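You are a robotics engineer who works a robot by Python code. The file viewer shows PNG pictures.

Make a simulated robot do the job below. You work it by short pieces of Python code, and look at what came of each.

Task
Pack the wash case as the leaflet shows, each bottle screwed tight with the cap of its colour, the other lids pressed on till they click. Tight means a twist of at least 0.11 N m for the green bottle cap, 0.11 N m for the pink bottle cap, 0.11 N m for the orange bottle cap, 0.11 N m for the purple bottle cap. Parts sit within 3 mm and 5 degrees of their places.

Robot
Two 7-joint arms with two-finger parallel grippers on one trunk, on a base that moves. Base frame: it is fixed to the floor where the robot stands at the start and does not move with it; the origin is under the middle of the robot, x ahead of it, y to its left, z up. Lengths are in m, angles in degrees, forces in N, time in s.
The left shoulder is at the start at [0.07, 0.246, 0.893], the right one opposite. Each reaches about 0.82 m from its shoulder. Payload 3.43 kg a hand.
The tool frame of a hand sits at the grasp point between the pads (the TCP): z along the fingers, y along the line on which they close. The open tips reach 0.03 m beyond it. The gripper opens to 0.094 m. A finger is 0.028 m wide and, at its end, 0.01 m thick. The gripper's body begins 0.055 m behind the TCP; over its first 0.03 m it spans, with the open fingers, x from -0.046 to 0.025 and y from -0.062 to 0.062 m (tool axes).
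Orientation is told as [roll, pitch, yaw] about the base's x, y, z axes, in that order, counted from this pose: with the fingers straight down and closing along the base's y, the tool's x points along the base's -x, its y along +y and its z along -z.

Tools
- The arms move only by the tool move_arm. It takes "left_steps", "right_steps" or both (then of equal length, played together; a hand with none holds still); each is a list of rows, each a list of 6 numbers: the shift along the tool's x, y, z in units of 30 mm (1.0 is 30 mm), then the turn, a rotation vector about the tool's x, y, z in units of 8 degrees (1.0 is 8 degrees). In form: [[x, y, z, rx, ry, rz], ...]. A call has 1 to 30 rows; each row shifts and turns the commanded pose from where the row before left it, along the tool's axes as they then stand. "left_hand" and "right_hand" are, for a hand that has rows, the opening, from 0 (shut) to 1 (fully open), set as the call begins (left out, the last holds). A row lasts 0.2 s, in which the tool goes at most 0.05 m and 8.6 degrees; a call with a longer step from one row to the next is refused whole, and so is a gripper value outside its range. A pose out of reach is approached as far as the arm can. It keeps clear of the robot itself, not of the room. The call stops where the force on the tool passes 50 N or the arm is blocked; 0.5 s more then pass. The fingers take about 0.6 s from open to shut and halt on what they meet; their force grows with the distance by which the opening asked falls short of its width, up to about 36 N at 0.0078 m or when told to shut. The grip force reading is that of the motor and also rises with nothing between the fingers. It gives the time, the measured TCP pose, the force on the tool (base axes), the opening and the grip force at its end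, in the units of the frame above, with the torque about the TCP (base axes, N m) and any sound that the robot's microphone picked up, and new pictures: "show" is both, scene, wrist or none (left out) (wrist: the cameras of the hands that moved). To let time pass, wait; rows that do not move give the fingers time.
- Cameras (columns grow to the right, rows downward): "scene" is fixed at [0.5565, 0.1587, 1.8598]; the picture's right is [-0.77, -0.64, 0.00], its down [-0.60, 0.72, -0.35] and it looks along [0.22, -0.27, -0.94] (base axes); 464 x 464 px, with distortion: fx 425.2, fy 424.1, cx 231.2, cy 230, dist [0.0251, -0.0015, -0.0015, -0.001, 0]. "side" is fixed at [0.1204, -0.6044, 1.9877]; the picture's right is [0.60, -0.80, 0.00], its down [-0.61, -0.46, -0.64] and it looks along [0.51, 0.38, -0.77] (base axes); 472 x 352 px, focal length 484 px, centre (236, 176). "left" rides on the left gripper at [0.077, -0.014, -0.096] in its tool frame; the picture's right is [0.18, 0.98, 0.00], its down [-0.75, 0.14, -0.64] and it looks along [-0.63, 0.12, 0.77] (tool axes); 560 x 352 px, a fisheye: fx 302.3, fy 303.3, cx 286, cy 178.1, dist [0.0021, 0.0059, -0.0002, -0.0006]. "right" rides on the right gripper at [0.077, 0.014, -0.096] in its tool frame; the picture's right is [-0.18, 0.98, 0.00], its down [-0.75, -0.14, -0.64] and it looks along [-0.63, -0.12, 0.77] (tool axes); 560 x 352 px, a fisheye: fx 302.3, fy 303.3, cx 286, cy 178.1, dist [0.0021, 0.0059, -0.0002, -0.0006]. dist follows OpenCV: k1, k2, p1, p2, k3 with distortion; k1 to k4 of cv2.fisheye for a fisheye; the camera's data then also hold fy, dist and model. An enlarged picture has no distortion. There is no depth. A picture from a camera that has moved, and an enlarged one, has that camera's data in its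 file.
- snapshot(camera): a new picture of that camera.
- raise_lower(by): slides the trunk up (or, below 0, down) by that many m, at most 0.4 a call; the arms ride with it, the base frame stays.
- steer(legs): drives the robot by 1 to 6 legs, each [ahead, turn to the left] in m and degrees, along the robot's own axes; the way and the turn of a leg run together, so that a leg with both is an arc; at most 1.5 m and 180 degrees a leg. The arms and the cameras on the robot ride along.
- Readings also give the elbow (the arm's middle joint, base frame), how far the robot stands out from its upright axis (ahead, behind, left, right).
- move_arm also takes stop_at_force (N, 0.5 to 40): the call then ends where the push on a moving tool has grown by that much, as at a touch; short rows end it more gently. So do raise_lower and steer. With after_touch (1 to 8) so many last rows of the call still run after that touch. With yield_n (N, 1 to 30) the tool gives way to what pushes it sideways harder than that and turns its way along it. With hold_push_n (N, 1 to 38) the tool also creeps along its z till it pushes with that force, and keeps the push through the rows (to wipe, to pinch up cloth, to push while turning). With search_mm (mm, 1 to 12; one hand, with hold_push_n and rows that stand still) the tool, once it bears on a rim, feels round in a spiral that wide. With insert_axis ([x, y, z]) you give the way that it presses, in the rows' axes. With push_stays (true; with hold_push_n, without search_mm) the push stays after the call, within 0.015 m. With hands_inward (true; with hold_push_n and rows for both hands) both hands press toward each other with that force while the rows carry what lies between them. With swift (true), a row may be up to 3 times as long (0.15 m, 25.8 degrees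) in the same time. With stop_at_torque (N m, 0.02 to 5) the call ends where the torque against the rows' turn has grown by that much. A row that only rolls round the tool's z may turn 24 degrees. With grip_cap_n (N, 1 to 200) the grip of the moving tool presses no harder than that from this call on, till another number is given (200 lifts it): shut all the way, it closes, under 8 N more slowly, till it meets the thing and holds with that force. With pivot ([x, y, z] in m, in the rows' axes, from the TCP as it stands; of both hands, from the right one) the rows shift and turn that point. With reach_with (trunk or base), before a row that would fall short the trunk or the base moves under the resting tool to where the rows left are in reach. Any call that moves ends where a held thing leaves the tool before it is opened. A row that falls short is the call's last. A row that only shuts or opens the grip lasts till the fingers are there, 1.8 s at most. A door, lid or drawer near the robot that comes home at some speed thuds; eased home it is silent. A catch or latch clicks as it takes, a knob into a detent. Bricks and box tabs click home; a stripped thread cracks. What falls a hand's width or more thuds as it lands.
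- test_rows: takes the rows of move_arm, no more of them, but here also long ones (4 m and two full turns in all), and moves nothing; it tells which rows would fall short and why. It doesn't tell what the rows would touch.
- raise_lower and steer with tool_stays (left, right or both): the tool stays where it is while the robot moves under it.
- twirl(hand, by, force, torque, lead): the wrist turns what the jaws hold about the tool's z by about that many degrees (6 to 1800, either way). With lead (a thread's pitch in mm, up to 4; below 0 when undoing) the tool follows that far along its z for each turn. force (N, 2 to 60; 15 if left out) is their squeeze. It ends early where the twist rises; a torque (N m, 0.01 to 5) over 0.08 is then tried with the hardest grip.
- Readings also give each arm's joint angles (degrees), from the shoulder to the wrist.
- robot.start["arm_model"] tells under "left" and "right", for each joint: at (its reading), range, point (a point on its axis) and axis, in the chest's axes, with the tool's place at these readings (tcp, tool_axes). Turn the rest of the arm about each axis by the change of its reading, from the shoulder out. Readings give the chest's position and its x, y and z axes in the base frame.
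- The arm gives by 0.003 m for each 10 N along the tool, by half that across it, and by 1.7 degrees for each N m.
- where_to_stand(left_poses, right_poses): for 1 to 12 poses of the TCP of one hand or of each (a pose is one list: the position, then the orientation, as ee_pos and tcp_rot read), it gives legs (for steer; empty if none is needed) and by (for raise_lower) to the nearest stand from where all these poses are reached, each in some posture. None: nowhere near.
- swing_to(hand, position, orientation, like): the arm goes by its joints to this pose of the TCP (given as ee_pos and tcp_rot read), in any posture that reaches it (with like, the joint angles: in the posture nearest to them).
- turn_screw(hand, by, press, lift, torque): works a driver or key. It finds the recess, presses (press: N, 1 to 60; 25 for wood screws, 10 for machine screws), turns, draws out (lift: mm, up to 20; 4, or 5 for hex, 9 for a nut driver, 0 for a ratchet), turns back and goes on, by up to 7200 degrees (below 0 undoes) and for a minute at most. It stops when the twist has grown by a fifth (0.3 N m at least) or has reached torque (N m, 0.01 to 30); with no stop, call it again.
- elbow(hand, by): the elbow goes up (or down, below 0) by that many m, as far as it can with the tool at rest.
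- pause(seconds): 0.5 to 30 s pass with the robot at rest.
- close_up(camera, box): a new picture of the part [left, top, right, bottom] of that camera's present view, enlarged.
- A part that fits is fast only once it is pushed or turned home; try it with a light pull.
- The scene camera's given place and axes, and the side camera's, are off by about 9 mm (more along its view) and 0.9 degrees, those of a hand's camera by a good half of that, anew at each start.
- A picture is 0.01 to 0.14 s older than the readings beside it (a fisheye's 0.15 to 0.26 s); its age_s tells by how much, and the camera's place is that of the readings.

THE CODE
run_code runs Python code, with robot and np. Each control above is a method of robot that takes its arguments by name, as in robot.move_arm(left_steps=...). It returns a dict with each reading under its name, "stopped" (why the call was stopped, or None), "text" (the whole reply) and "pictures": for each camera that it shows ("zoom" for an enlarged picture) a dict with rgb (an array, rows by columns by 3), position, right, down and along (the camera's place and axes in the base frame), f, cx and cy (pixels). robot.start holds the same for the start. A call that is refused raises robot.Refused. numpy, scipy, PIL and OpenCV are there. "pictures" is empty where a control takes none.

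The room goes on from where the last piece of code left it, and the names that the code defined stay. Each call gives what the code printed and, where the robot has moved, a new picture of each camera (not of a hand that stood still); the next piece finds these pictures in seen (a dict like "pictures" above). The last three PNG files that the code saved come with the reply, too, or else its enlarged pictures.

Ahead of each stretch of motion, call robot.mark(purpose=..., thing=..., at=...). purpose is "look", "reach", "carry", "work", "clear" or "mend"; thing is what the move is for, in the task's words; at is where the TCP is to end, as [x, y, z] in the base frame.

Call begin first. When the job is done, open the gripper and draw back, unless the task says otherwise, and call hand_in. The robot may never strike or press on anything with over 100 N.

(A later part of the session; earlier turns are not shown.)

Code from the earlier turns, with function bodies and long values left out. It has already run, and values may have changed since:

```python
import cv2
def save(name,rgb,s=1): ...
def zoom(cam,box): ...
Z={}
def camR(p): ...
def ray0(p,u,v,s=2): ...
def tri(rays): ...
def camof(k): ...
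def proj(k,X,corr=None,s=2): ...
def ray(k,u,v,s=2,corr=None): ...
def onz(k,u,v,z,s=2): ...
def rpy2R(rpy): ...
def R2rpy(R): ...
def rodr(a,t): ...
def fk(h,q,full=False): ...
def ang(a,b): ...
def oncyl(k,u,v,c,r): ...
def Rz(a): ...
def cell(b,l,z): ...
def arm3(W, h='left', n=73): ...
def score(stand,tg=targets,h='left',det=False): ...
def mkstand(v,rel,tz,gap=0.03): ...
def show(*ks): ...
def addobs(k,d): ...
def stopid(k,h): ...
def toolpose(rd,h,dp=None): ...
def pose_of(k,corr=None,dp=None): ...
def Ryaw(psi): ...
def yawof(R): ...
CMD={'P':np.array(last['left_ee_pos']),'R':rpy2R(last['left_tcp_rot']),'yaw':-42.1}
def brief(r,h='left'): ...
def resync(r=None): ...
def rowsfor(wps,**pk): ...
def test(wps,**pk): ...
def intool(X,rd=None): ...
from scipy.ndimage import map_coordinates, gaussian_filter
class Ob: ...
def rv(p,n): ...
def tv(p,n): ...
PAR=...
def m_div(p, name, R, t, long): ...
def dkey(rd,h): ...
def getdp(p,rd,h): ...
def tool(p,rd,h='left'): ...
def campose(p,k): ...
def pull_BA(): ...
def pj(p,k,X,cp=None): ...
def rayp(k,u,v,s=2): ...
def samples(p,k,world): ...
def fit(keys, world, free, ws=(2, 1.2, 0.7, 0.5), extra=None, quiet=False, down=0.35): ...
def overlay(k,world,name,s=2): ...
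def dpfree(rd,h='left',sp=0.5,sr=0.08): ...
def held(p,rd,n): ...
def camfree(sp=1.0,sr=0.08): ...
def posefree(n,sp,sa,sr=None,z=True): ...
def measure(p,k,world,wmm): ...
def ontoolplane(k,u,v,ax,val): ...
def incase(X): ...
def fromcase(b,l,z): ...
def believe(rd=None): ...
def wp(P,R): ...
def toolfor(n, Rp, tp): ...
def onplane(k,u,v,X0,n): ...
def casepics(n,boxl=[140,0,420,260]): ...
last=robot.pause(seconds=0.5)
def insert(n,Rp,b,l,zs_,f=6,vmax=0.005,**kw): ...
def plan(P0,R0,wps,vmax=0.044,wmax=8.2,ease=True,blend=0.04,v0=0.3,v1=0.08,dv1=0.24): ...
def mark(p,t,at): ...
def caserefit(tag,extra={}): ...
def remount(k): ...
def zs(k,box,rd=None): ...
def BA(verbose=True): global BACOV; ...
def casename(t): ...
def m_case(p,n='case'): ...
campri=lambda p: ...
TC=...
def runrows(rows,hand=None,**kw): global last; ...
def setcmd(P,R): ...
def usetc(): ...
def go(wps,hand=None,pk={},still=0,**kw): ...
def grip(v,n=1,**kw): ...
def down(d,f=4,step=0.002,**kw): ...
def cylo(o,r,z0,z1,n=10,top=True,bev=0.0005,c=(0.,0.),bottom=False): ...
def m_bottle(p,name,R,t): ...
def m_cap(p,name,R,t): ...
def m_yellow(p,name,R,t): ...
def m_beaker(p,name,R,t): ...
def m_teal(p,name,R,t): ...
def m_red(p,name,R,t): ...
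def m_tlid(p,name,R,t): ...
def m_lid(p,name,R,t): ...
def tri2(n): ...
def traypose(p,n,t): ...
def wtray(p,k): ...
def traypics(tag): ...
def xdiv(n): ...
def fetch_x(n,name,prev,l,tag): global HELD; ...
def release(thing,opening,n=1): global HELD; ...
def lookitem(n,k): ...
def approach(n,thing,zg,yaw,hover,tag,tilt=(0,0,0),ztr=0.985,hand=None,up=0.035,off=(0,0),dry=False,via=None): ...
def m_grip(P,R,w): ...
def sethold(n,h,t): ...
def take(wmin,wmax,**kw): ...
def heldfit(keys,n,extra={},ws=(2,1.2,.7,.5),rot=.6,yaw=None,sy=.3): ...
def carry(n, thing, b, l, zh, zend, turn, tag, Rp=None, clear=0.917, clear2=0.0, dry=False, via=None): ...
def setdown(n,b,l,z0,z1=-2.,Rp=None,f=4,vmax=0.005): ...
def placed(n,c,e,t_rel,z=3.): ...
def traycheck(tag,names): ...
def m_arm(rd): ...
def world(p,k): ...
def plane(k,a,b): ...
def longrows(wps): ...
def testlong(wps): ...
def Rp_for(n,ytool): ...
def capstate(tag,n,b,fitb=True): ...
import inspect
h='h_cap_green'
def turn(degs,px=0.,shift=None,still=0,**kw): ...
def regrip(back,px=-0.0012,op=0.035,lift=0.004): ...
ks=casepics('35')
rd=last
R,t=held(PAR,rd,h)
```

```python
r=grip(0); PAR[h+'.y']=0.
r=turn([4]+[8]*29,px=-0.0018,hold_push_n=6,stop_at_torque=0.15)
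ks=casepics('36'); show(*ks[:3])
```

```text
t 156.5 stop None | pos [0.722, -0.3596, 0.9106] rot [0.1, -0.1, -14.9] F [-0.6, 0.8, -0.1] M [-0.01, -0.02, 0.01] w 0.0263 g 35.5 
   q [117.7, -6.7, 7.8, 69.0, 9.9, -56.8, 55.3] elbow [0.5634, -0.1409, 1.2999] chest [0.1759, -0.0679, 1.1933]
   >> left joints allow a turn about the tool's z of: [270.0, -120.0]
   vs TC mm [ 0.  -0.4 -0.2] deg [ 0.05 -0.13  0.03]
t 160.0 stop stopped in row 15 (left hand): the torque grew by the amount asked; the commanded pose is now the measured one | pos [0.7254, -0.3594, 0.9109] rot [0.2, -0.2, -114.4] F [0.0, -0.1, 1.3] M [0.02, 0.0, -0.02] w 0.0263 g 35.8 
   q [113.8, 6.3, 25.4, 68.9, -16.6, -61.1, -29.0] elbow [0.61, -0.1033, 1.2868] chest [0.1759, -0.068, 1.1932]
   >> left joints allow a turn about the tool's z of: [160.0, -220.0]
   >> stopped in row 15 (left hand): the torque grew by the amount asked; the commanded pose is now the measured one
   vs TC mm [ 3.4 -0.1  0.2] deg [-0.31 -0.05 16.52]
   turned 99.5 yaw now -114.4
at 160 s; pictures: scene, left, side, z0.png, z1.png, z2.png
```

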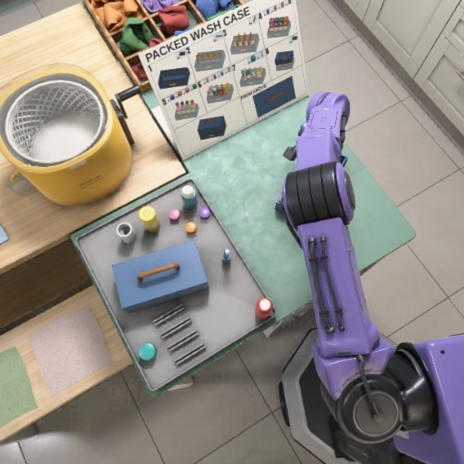

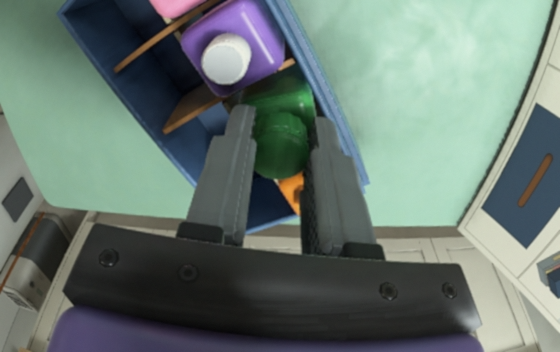

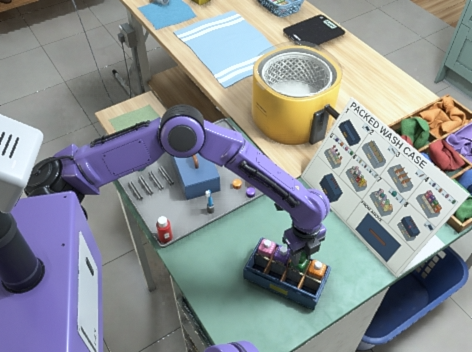

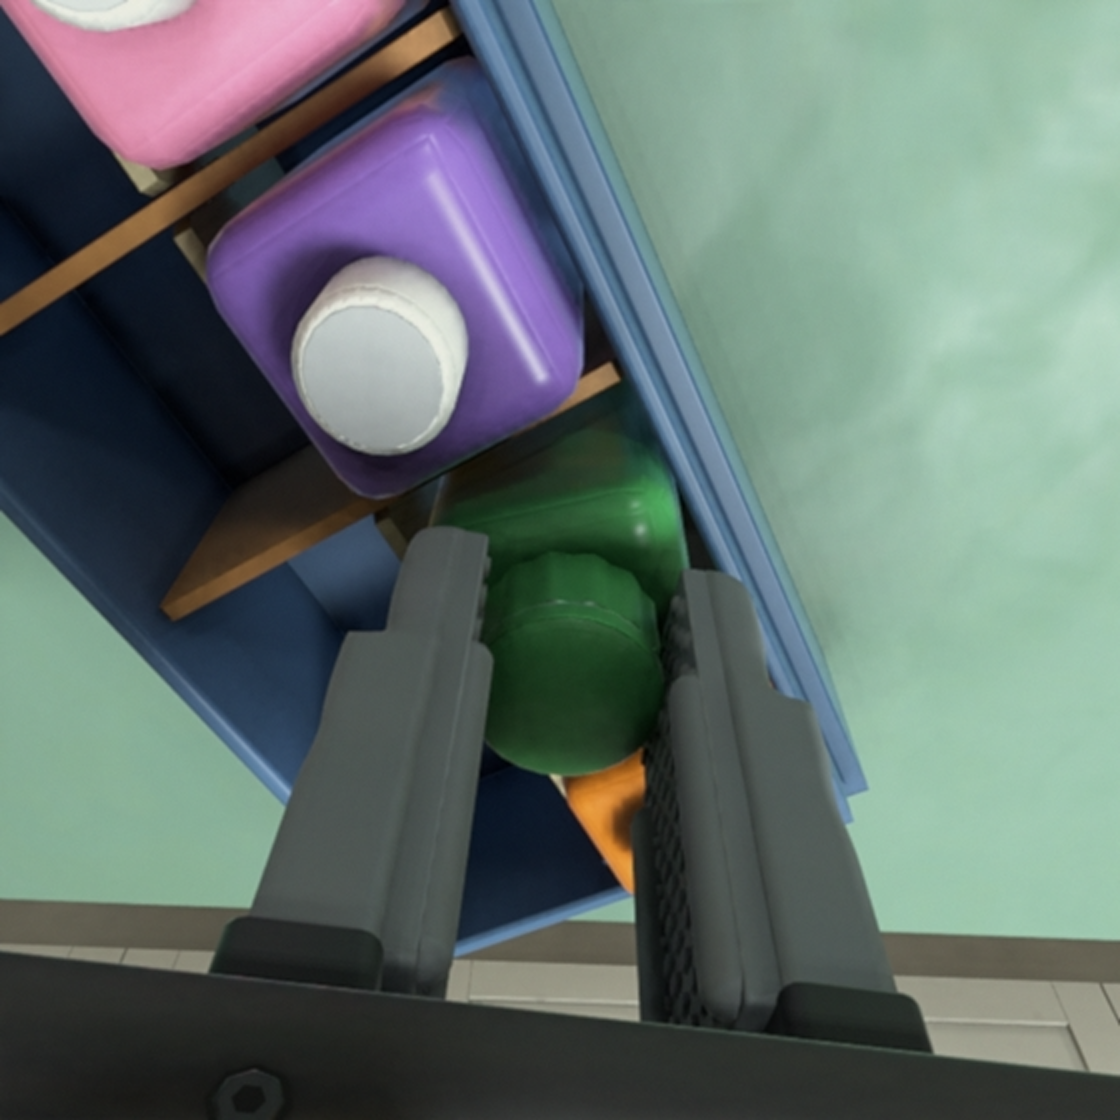

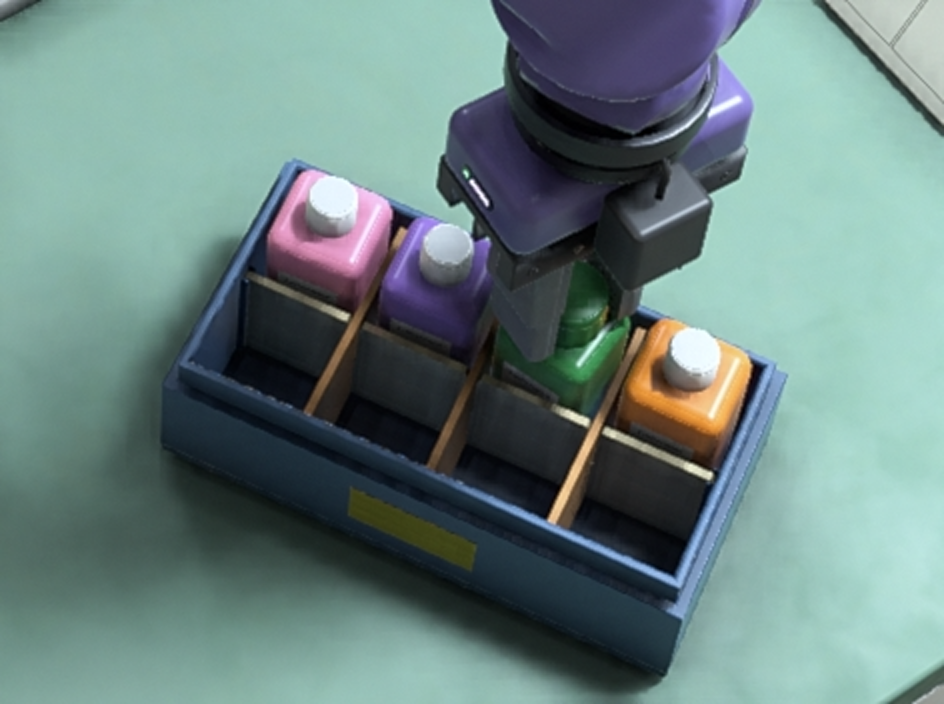

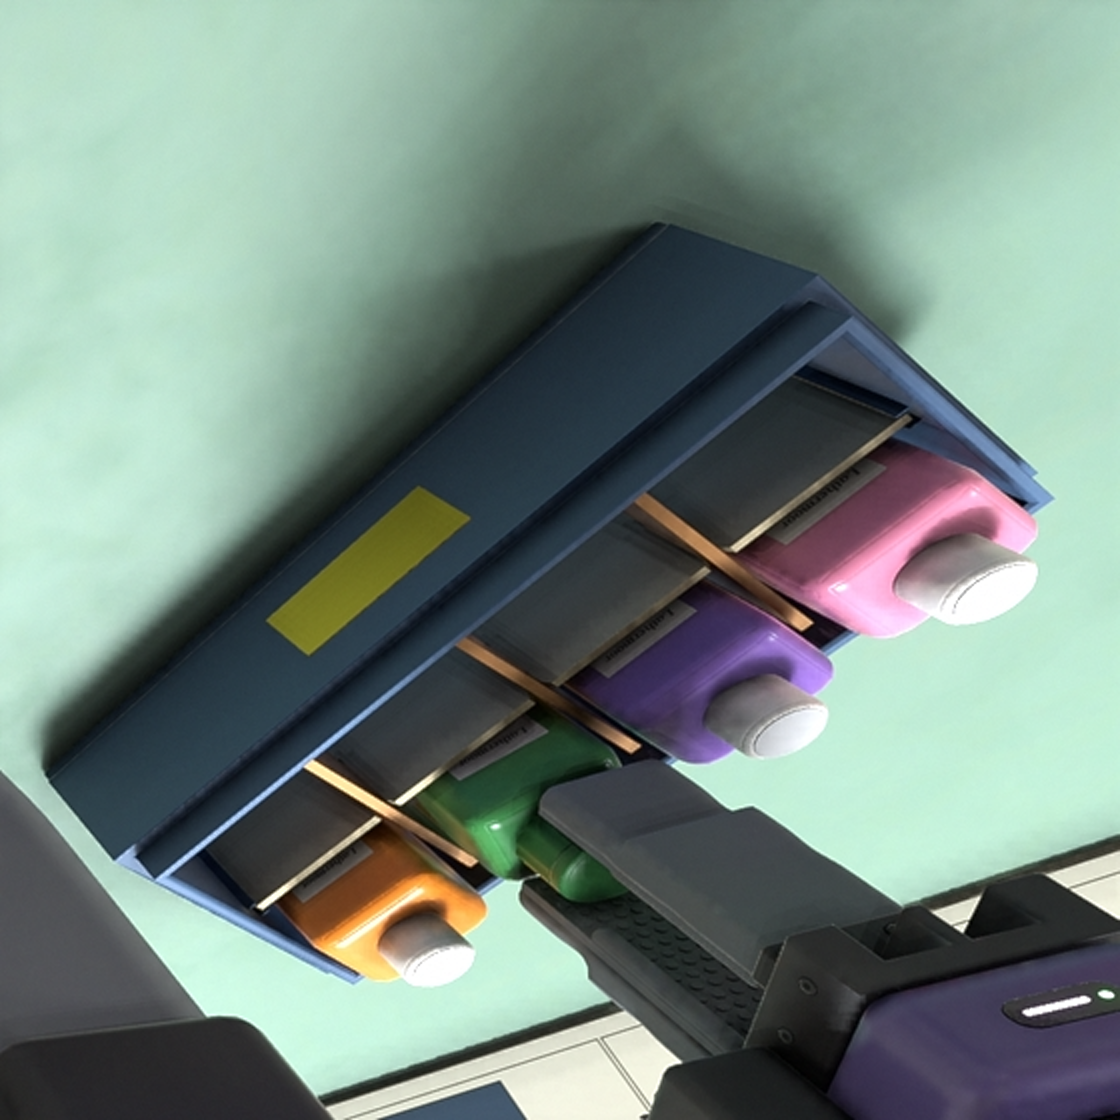

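```python
r=turn([1.5,1.5,1.5],px=-0.0018,still=4,hold_push_n=5,stop_at_torque=0.2); print(r['text'])
```

```text
t 161.5 stop None | pos [0.7255, -0.3594, 0.9108] rot [0.3, -0.2, -118.7] F [-0.3, 0.8, 4.1] M [0.03, 0.06, 0.05] w 0.0263 g 36.0 
   q [113.4, 6.9, 26.3, 68.7, -17.7, -61.4, -32.8] elbow [0.6097, -0.0993, 1.2839] chest [0.1739, -0.0663, 1.1922]
   >> left joints allow a turn about the tool's z of: [160.0, -220.0]
   vs TC mm [ 0.1  0.  -0.1] deg [-0.06 -0.07  0.2 ]
   turned 4.3 yaw now -118.9
time: 161.5
left_ee_pos: [0.7255, -0.3594, 0.9108]
left_tcp_rot: [0.3, -0.2, -118.7]
left_wrist_force: [-0.3, 0.8, 4.1]
left_mean force: [0.03, -0.14, 5.52]
left_moment: [0.03, 0.06, 0.05]
left_width: 0.0263
left_grip_force: 36.0
left_joint angles: [113.4, 6.9, 26.3, 68.7, -17.7, -61.4, -32.8]
left_elbow: [0.6097, -0.0993, 1.2839]
right_ee_pos: [0.2842, -0.4773, 1.1194]
right_tcp_rot: [0.1, -0.2, -41.9]
right_wrist_force: [0.0, 0.4, -0.1]
right_mean force: [-0.14, 0.07, -0.08]
right_moment: [0.0, -0.03, 0.0]
right_width: 0.094
right_grip_force: 0.0
right_joint angles: [127.6, 70.5, 74.0, 132.5, -27.8, -118.4, 101.4]
right_elbow: [-0.04, -0.5587, 1.2618]
left joints allow a turn about the tool's z of: [160.0, -220.0]
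trunk travel left (down, up): [-0.773, 0.067]
robot x, y, heading: [0.1734, -0.0695, -42.2]
stands out: [0.663, 0.272, 0.337, 0.578]
chest position: [0.1739, -0.0663, 1.1922]
chest axes: [[0.7416, -0.6709, 0.0005], [0.6709, 0.7416, 0.0003], [-0.0005, 0.0001, 1.0]]
at 162 s; pictures: scene, left, side
```

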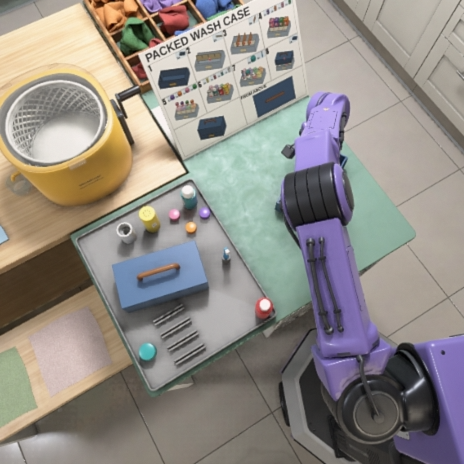

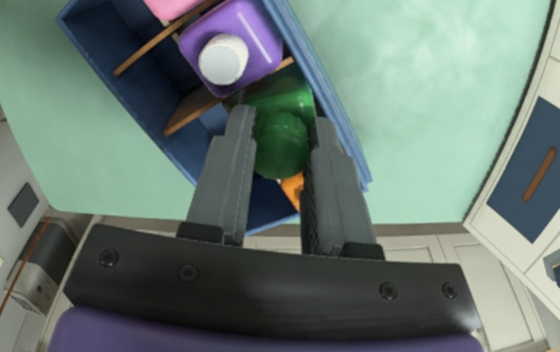

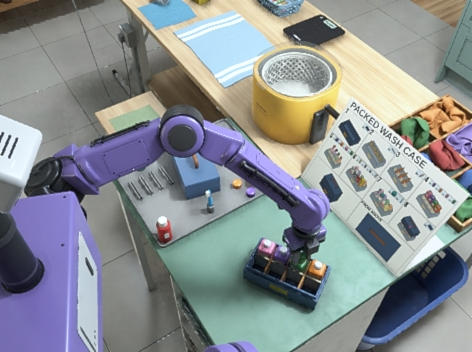

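```python
ks=casepics('37')
def side(a,b,crop=None,fn='z0.png',s=2):
    A,B=Z[a]['rgb'],Z[b]['rgb']
    if crop: x0,y0,x1,y1=crop; A=A[y0:y1,x0:x1];B=B[y0:y1,x0:x1]
    save(fn,np.concatenate([A,B],1),s)
print(Z['l_37']['rgb'].shape,Z['si_37']['rgb'].shape)
side('l_36','l_37',(180,170,380,410),'z0.png',3)
side('r_36','r_37',(170,310,370,480),'z1.png',3)
d=np.abs(Z['si_36']['rgb'].astype(int)-Z['si_37']['rgb']).clip(0,60)*4; save('z2.png',d.astype(np.uint8),2)
```

```text
(560, 560, 3) (352, 472, 3)
at 162 s; pictures: z0.png, z1.png, z2.png
```

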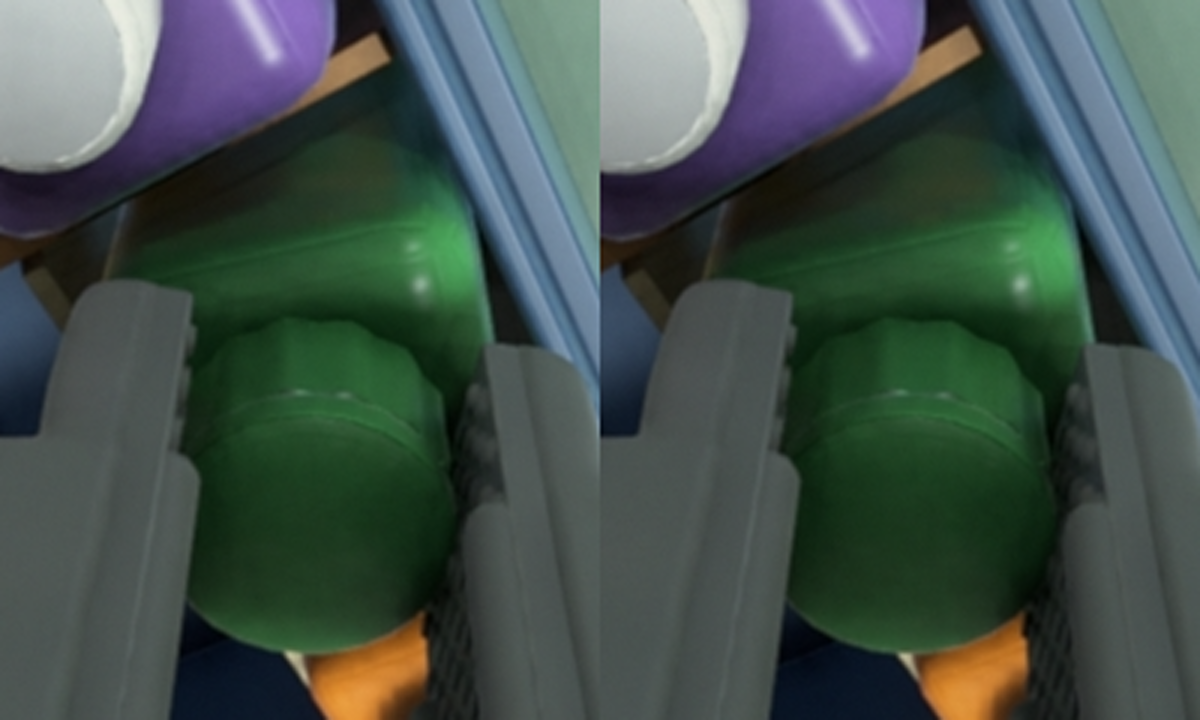

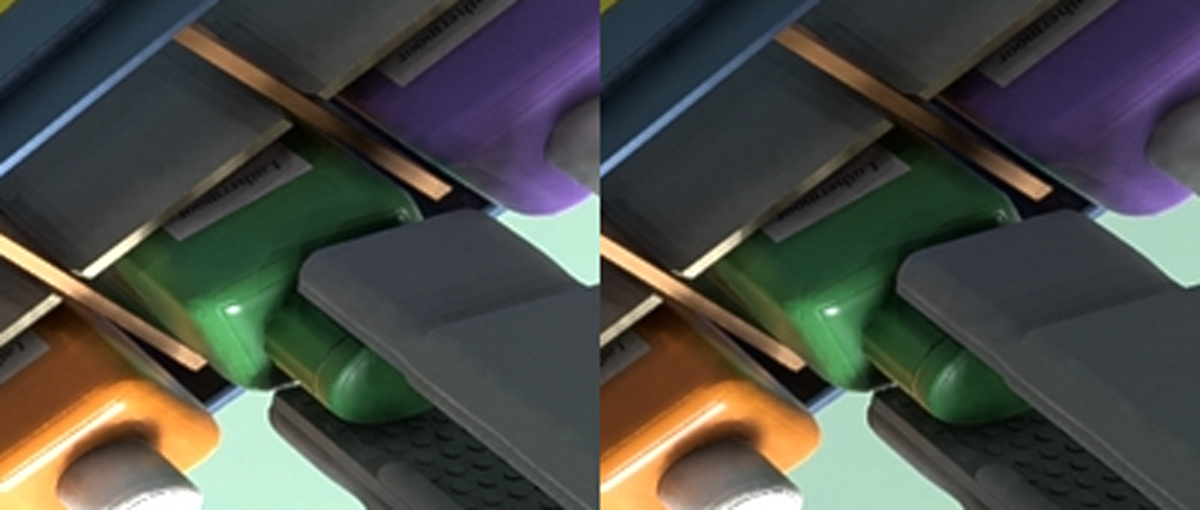

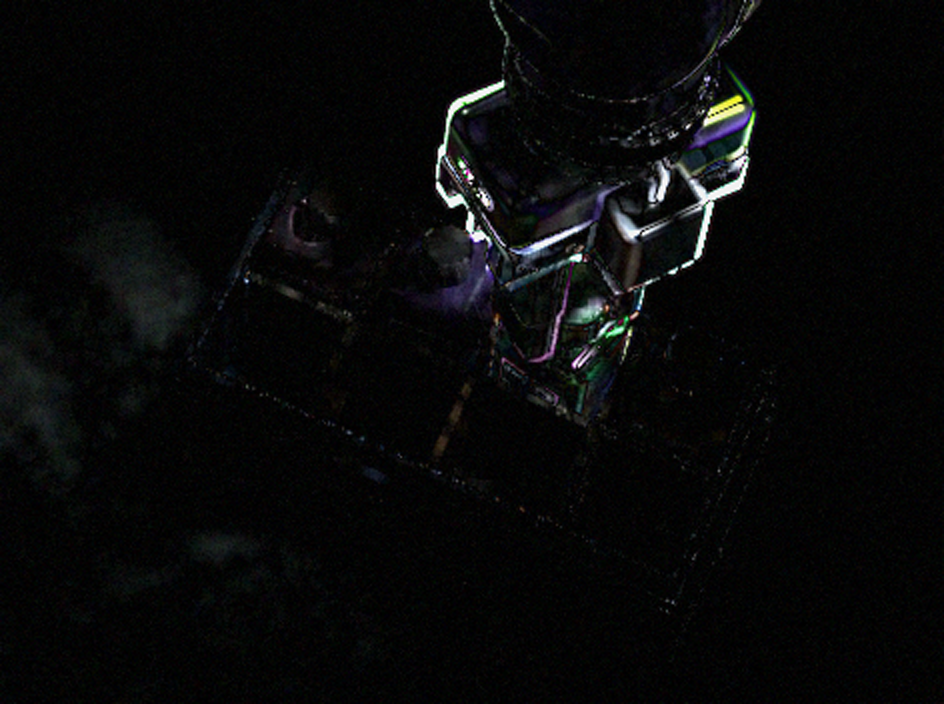

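```python
r=turn([1.,1.,1.],px=-0.0018,still=3,hold_push_n=5,stop_at_torque=0.15); print(r['left_moment'])
ks=casepics('38')
side('l_37','l_38',(180,170,380,410),'z0.png',3)
d=np.abs(Z['si_38']['rgb'].astype(int)-Z['si_37']['rgb']).clip(0,60)*4; save('z2.png',d.astype(np.uint8),2)
```

```text
t 162.9 stop stopped in row 5 (left hand): the torque grew by the amount asked; the commanded pose is now the measured one | pos [0.7256, -0.3595, 0.9109] rot [0.2, -0.2, -120.9] F [0.1, -0.8, -1.8] M [0.01, -0.02, 0.03] w 0.0263 g 35.7 
   q [113.4, 7.2, 26.6, 68.9, -18.1, -61.6, -34.6] elbow [0.609, -0.0986, 1.2822] chest [0.175, -0.0668, 1.1927]
   >> left joints allow a turn about the tool's z of: [160.0, -230.0]
   >> stopped in row 5 (left hand): the torque grew by the amount asked; the commanded pose is now the measured one
   vs TC mm [ 0.1 -0.1  0.1] deg [-0.    0.05  0.97]
   turned 2.2 yaw now -121.7
[0.01, -0.02, 0.03]
at 163 s; pictures: scene, side, z0.png, z2.png
```

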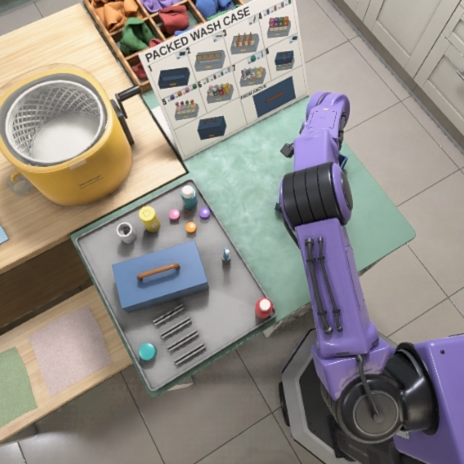

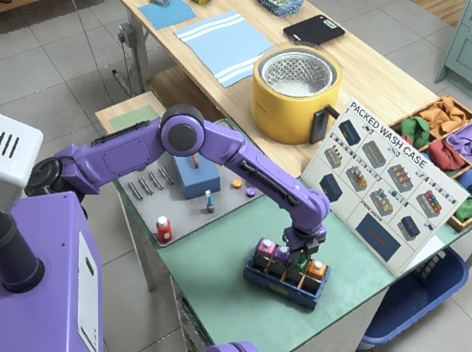

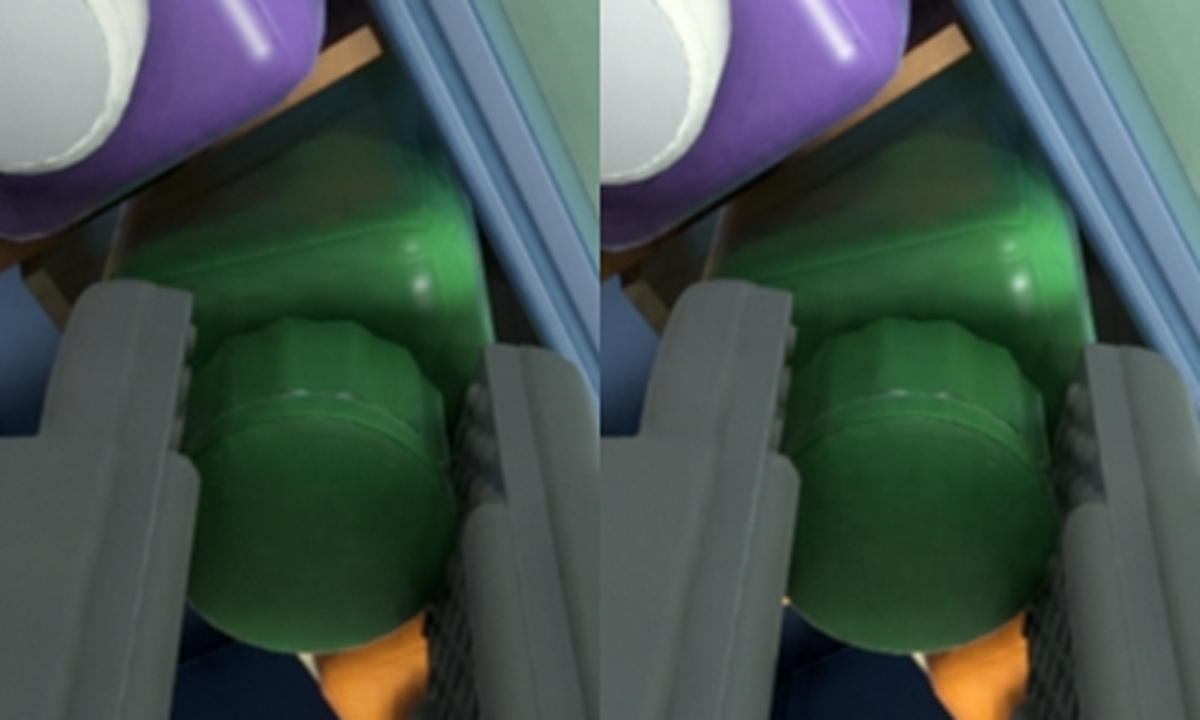

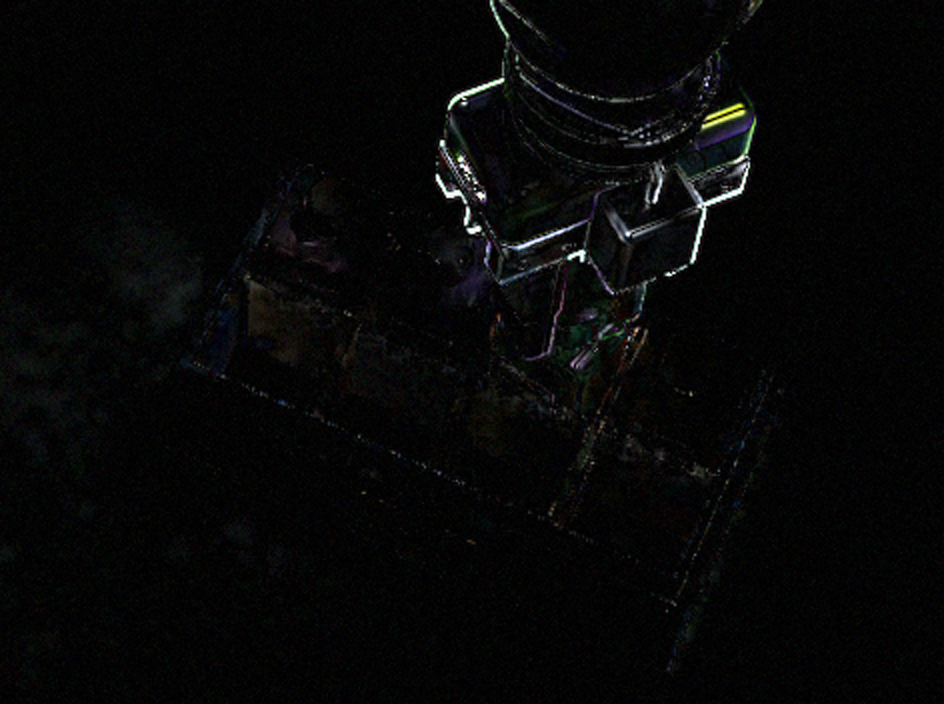

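```python
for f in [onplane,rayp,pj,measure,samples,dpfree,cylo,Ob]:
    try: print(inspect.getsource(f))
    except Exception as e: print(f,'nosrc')
print({k:round(v,2) for k,v in PAR.items() if '.' not in k})
rd=last
fit(ks,world,{h+'.x':(None,1.),h+'.z':(None,1.),**dpfree(rd,'left',.8,.2),**dpfree(rd,'right'),'c_green.x':(24,2),'c_green.y':(-23,2),'c_green.a':(-197,4)},ws=(3,2,1.2,.7,.5))
R,t=held(PAR,rd,h); print(incase(t).round(2), 'tool', incase(tool(PAR,rd)[0]).round(2))
zs('r_38z',[478,125,548,185]); save('z1.png',Z['r_38z']['rgb'],2)
overlay(ks[0],world,'z0.png')
```

```text
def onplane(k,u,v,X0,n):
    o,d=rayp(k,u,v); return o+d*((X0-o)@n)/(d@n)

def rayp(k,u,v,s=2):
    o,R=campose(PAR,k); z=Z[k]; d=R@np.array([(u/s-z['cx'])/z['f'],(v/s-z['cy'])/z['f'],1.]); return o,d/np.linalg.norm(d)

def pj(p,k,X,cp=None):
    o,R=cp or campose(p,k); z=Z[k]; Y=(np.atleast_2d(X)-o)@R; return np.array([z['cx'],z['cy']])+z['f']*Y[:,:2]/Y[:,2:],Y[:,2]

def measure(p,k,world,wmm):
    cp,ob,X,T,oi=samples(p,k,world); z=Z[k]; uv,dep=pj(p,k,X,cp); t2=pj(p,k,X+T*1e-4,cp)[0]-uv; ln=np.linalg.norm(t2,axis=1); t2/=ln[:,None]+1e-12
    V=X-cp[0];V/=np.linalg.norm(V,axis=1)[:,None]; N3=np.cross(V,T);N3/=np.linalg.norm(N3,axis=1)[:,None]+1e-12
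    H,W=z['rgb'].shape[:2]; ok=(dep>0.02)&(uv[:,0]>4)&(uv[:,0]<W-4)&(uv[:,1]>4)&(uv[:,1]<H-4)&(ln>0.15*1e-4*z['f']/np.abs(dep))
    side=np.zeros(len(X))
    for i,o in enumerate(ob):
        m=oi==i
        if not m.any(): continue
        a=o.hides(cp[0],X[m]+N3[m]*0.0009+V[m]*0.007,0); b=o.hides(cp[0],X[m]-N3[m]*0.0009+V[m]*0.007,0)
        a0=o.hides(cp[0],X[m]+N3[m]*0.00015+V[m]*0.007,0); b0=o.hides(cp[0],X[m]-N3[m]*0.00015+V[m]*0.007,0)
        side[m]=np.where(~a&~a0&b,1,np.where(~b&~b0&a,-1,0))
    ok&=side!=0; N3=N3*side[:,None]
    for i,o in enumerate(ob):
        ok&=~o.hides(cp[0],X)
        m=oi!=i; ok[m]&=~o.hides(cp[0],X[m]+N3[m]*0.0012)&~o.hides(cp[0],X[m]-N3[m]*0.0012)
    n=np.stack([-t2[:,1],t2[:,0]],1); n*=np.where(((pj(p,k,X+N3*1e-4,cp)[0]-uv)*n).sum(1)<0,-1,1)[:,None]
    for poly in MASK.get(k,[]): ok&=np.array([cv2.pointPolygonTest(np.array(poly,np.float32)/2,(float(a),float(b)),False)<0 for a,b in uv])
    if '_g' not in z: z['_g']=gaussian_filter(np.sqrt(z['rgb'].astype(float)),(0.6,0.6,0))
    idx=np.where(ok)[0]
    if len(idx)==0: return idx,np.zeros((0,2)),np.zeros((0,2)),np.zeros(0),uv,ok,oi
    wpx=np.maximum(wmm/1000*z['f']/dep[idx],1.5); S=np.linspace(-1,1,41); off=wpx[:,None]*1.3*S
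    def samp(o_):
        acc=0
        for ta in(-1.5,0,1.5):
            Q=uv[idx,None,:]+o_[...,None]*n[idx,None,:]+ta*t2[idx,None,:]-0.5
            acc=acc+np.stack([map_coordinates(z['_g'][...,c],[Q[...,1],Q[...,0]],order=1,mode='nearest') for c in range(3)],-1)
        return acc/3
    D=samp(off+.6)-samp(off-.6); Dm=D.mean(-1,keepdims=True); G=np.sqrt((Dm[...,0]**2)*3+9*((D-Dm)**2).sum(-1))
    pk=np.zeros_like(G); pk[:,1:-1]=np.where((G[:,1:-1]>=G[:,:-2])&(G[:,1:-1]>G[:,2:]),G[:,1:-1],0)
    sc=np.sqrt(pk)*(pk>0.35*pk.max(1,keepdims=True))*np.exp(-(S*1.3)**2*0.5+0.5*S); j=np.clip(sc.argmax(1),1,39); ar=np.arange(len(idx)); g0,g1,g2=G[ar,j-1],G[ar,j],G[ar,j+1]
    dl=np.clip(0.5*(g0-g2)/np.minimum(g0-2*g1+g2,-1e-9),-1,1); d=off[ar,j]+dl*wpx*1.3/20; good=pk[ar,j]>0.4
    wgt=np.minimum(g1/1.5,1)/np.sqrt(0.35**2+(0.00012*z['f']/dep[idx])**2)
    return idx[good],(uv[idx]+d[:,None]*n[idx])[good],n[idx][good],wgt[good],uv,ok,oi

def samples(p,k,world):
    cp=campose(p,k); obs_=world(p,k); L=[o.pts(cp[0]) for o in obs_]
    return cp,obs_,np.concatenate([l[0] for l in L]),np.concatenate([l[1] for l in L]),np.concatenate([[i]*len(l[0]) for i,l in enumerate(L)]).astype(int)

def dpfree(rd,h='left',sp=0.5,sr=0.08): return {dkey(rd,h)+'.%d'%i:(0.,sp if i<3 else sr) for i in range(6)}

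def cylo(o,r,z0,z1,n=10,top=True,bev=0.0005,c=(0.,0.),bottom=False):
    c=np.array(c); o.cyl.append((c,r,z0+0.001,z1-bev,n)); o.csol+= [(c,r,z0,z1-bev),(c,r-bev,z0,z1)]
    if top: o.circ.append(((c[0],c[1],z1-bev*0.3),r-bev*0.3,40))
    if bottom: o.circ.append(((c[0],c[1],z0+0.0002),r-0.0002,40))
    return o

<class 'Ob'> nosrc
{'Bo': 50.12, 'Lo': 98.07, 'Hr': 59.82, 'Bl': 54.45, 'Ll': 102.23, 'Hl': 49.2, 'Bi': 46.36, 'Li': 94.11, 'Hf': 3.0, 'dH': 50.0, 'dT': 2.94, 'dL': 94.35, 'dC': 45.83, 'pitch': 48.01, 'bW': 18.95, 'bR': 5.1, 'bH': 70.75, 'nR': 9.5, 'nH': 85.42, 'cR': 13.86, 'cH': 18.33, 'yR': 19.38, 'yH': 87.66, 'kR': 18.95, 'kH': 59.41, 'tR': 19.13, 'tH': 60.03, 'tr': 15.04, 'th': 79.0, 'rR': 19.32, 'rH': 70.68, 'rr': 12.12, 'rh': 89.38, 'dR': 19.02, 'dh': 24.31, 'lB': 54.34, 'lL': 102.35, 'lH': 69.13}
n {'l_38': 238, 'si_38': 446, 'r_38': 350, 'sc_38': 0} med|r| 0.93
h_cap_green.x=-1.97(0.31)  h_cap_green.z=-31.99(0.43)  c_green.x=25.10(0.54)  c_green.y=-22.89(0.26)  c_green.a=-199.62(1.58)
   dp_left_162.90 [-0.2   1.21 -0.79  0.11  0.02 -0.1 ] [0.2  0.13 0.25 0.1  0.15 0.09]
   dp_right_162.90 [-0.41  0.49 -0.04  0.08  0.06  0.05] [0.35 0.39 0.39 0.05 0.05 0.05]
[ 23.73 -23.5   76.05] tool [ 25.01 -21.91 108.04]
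at 163 s; pictures: z1.png, z0.png
```

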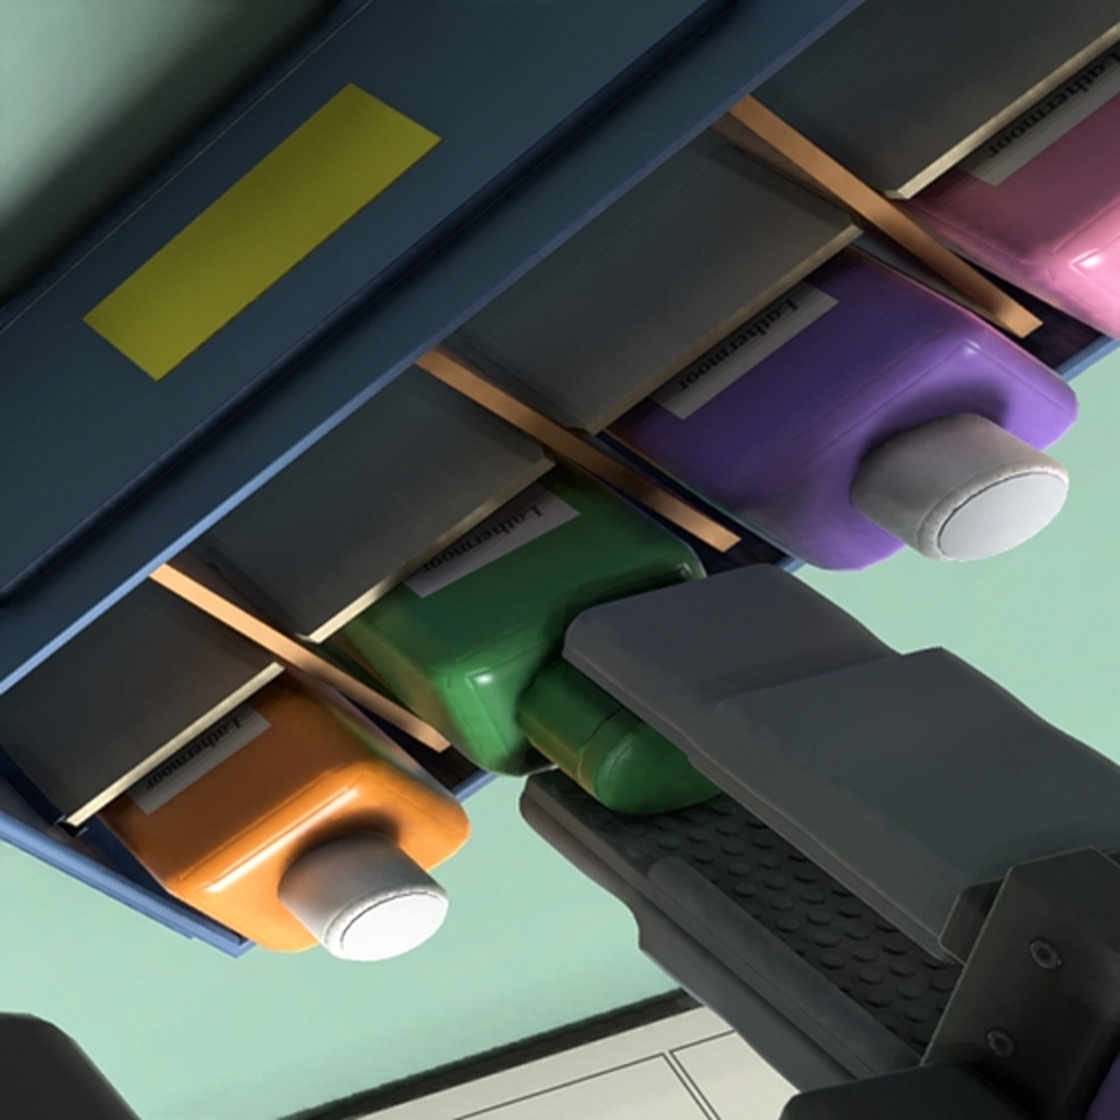

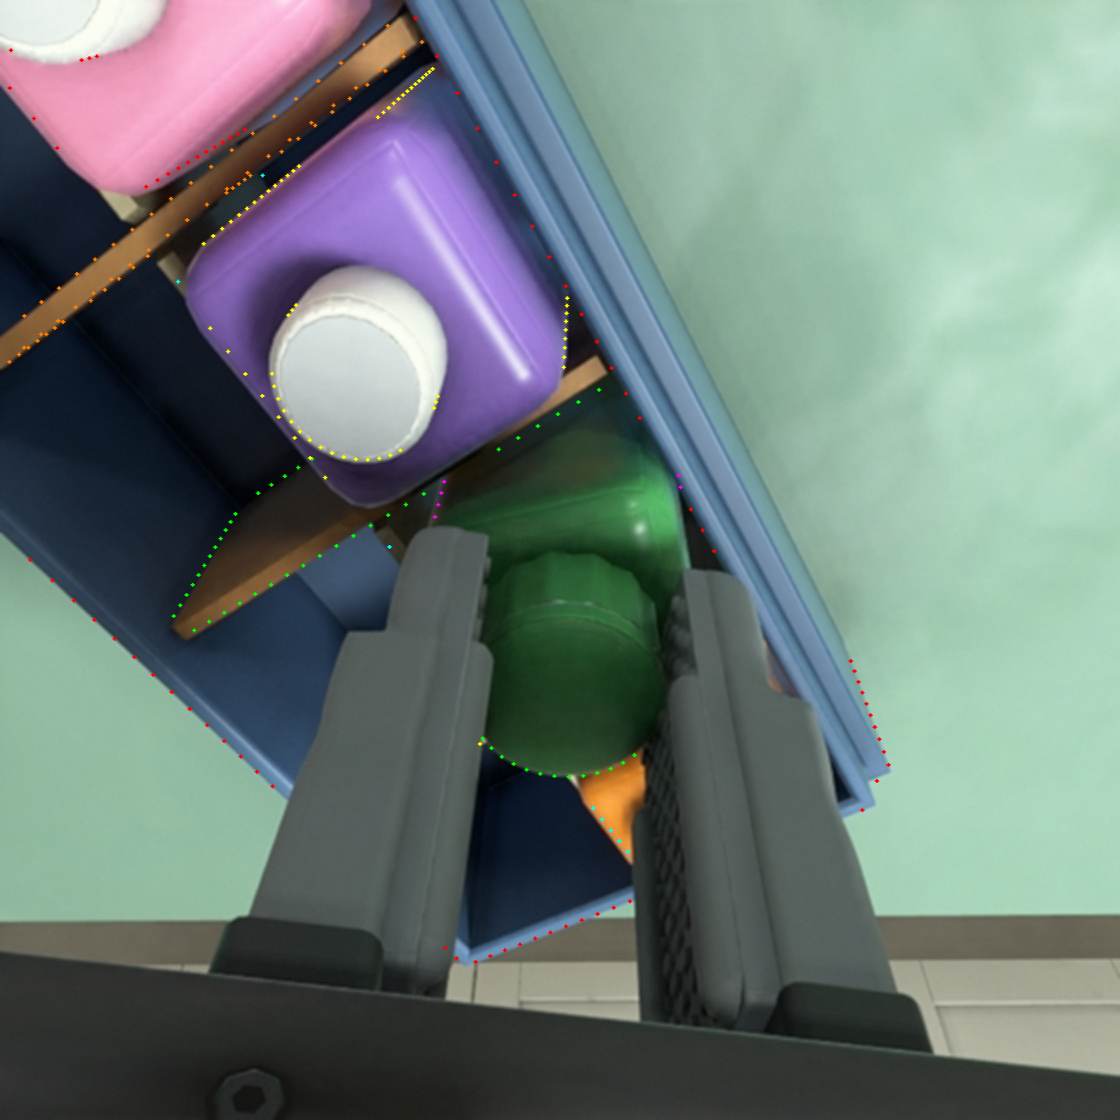

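```python
Rc=rv(PAR,'case'); k='r_38z'
for n,pts in dict(purple=[(683,419),(838,300)],orange=[(148,815),(273,724)],green=[(417,598),(580,514)]).items():
    q='c_'+n; Rb=Rc@Rz(PAR[q+'.a']); tb=fromcase(PAR[q+'.x'],PAR[q+'.y'],3); X0=tb+Rb@[0.019,0,0]
    A=[incase(onplane(k,u,v,X0,Rb[:,0])) for u,v in pts]; print(n,round(PAR[q+'.a'],1),[a.round(1) for a in A])
    zl=51.3
    A=[incase(onplane(k,u,v,fromcase(0,0,zl),np.array([0,0,1.]))) for u,v in pts]; d=A[1]-A[0]; print('    ',[a.round(1) for a in A],np.degrees(np.arctan2(-d[0],d[1])).round(1))
```

```text
purple -181.3 [array([ 4.7, 12.4, 58.4]), array([ 5.3, 36.5, 57.4])]
     [array([14.1, 12.5, 51.3]), array([13.3, 37. , 51.3])] 1.9
orange 179.9 [array([  5.1, -82.9,  58. ]), array([  5.2, -58.6,  58.3])]
     [array([ 14. , -84.6,  51.3]), array([ 14.3, -59.9,  51.3])] -0.8
green -199.6 [array([  2.5, -29.8,  57.3]), array([10.8, -6.4, 56.7])]
     [array([ 10.3, -30.4,  51.3]), array([17.9, -6.6, 51.3])] -17.9
at 163 s; pictures: none, as the robot has not moved
```

```python
ZL=58.0
def edgept(k,X,N,w,feat):
    z=Z[k]; S=np.linspace(-w,w,61); P=X[None]+S[:,None]*N[None]; uv=pj(PAR,k,P)[0]-0.5
    v=map_coordinates(feat,[uv[:,1],uv[:,0]],order=1,mode='nearest'); g=-np.gradient(gaussian_filter(v,2)); j=int(np.clip(g.argmax(),1,59))
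    dl=0.5*(g[j-1]-g[j+1])/min(g[j-1]-2*g[j]+g[j+1],-1e-9); s=S[j]+np.clip(dl,-1,1)*(S[1]-S[0]); return pj(PAR,k,X+s*N)[0][0],g[j]
def labelfit(n,k,upd=True,dbg=None):
    q='c_'+n; im=Z[k]['rgb'].astype(float); feat=gaussian_filter(im.min(2)/(im.max(2)+8),0.7); Rc=rv(PAR,'case'); b,l,a=PAR[q+'.x'],PAR[q+'.y'],PAR[q+'.a']; up=np.array([0,0,1.])
    for w in(0.003,0.0015,0.001):
        Rb=Rc@Rz(a); c=fromcase(b,l,ZL)+Rb@[0.019,0,0]; E=[edgept(k,c+Rb[:,1]*s,up,w,feat) for s in np.linspace(-0.0095,0.0095,20)]
        A=np.array([incase(onplane(k,*e[0]*2,fromcase(0,0,ZL),up))[:2] for e in E]); g=np.array([e[1] for e in E]); W=(g>0.3*np.median(g))*1.
        for it in range(4):
            pf=np.polyfit(A[:,1],A[:,0],1,w=W); rs=A[:,0]-np.polyval(pf,A[:,1]); W=(g>0.3*np.median(g))/np.sqrt(1+(rs/0.12)**2)
        a=-180-np.degrees(np.arctan(pf[0])); Rb=Rc@Rz(a); nb=Rz(a)[:2,0]; tb=Rz(a)[:2,1]; p0=np.array([np.polyval(pf,A[:,1].mean()),A[:,1].mean()])
        cc=np.array([b,l])+nb*19; cc=cc+nb*((p0-cc)@nb); c=fromcase(*cc,ZL); S=[]
        for s in(1,-1):
            for dz in(0.0008,0.0014): e=edgept(k,c+Rb[:,1]*s*0.0121-up*dz,Rb[:,1]*s,w,feat); E.append(e); S.append((onplane(k,*e[0]*2,c,Rb[:,0])-c)@Rb[:,1]*1000)
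        cc=cc+tb*np.mean(S); b,l=cc-nb*19
    print('%s: b %.1f l %.1f turn %.1f  (rms %.2f, label width %.1f)'%(n,b,l,a+180,np.median(np.abs(rs))*1.5,np.mean(S[:2])-np.mean(S[2:])))
    if dbg is not None: dbg+=[e[0] for e in E]
    if upd: PAR.update({q+'.x':b,q+'.y':l,q+'.a':a})
    return b,l,a+180
def labels(tag,names=('pink','purple','green','orange'),upd=()):
    k='r_%sL'%tag; zs(k,[476,112,560,184]); D=[]; out={n:labelfit(n,k,n in upd,D) for n in names}
    im=cv2.resize(Z[k]['rgb'],None,fx=2,fy=2,interpolation=cv2.INTER_CUBIC).copy()
    for u,v in D: cv2.circle(im,(int(u*2),int(v*2)),2,(255,255,0),-1)
    save('z1.png',im,1); return out
o=labels('38')
```

```text
pink: b 23.7 l 71.1 turn 1.9  (rms 0.06, label width 24.2)
purple: b 24.2 l 24.6 turn 0.9  (rms 0.08, label width 24.1)
green: b 24.0 l -23.3 turn -16.8  (rms 0.06, label width 24.2)
orange: b 24.4 l -71.4 turn -1.3  (rms 0.05, label width 24.0)
at 163 s; pictures: z1.png
```

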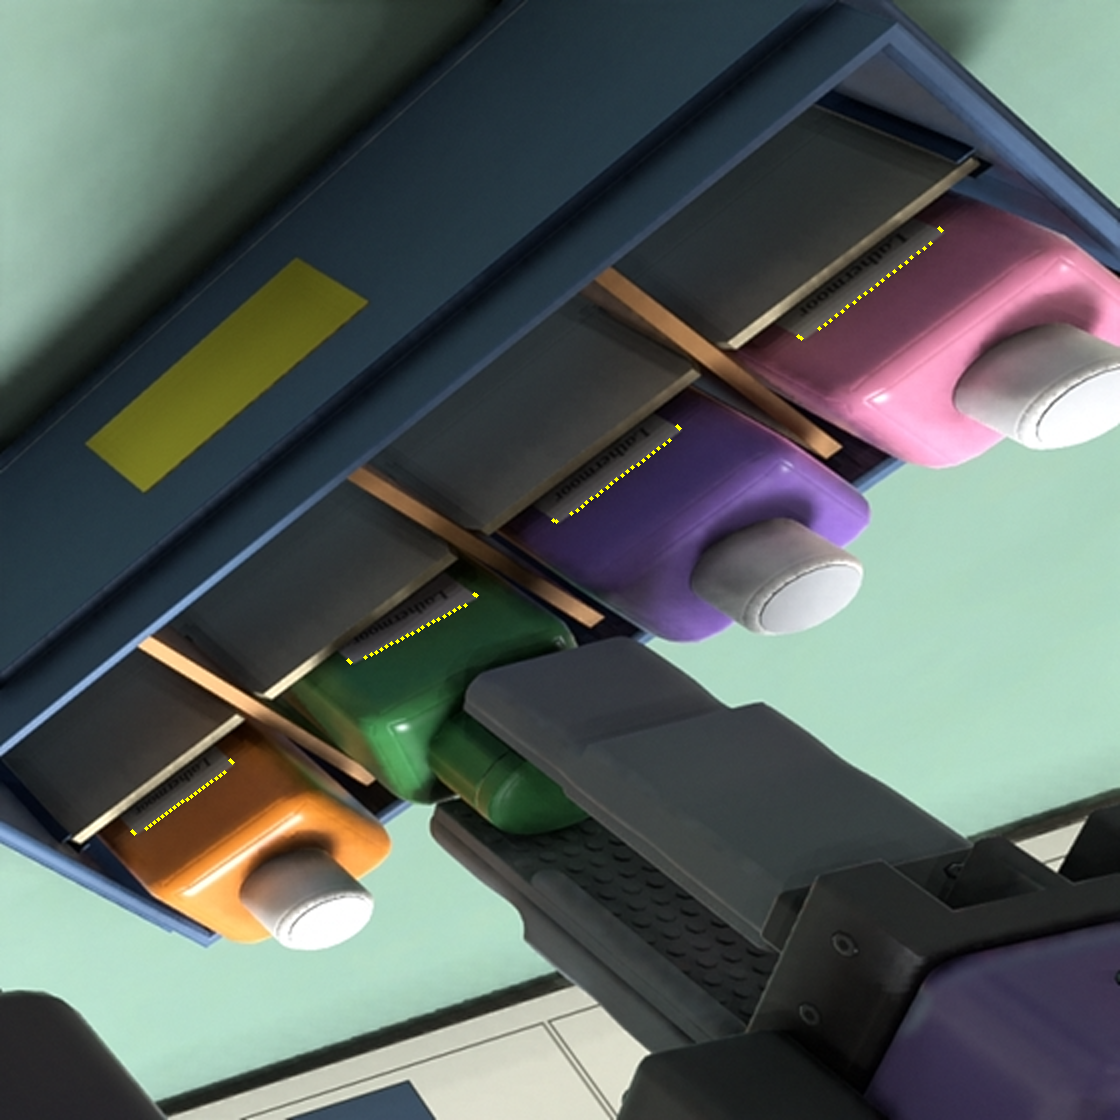

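```python
labelfit('green','r_38L')
mark('work','green bottle',CMD['P'])
r=turn([-3.5,-5,-5,-3.4],px=-0.002,shift=rv(PAR,'case')@[0,-0.0005,0],still=1,stop_at_torque=0.09)
PAR['c_green.a']=-180; ks=casepics('39')
fit(ks,world,{**dpfree(last,'left',.8,.2),**dpfree(last,'right')},ws=(2,1.2,.7,.5),quiet=True)
o=labels('39',upd=('green',))
```

```text
green: b 24.0 l -23.3 turn -16.8  (rms 0.06, label width 24.2)
t 164.2 stop None | pos [0.7255, -0.3597, 0.9109] rot [0.1, -0.2, -104.2] F [0.4, 0.4, 0.5] M [0.03, 0.02, 0.02] w 0.0263 g 36.3 
   q [114.4, 4.7, 23.1, 68.8, -13.5, -60.2, -20.6] elbow [0.6027, -0.1038, 1.2886] chest [0.175, -0.0667, 1.1928]
   >> left joints allow a turn about the tool's z of: [180.0, -210.0]
   vs TC mm [-0.2  0.3  0. ] deg [0.05 0.06 0.62]
   turned -16.7 yaw now -104.7
pink: b 23.6 l 71.0 turn 1.6  (rms 0.07, label width 24.1)
purple: b 24.1 l 24.8 turn 1.3  (rms 0.05, label width 24.2)
green: b 24.3 l -24.2 turn -0.6  (rms 0.07, label width 24.2)
orange: b 24.2 l -71.5 turn -1.3  (rms 0.03, label width 24.1)
at 164 s; pictures: scene, left, side, z1.png
```

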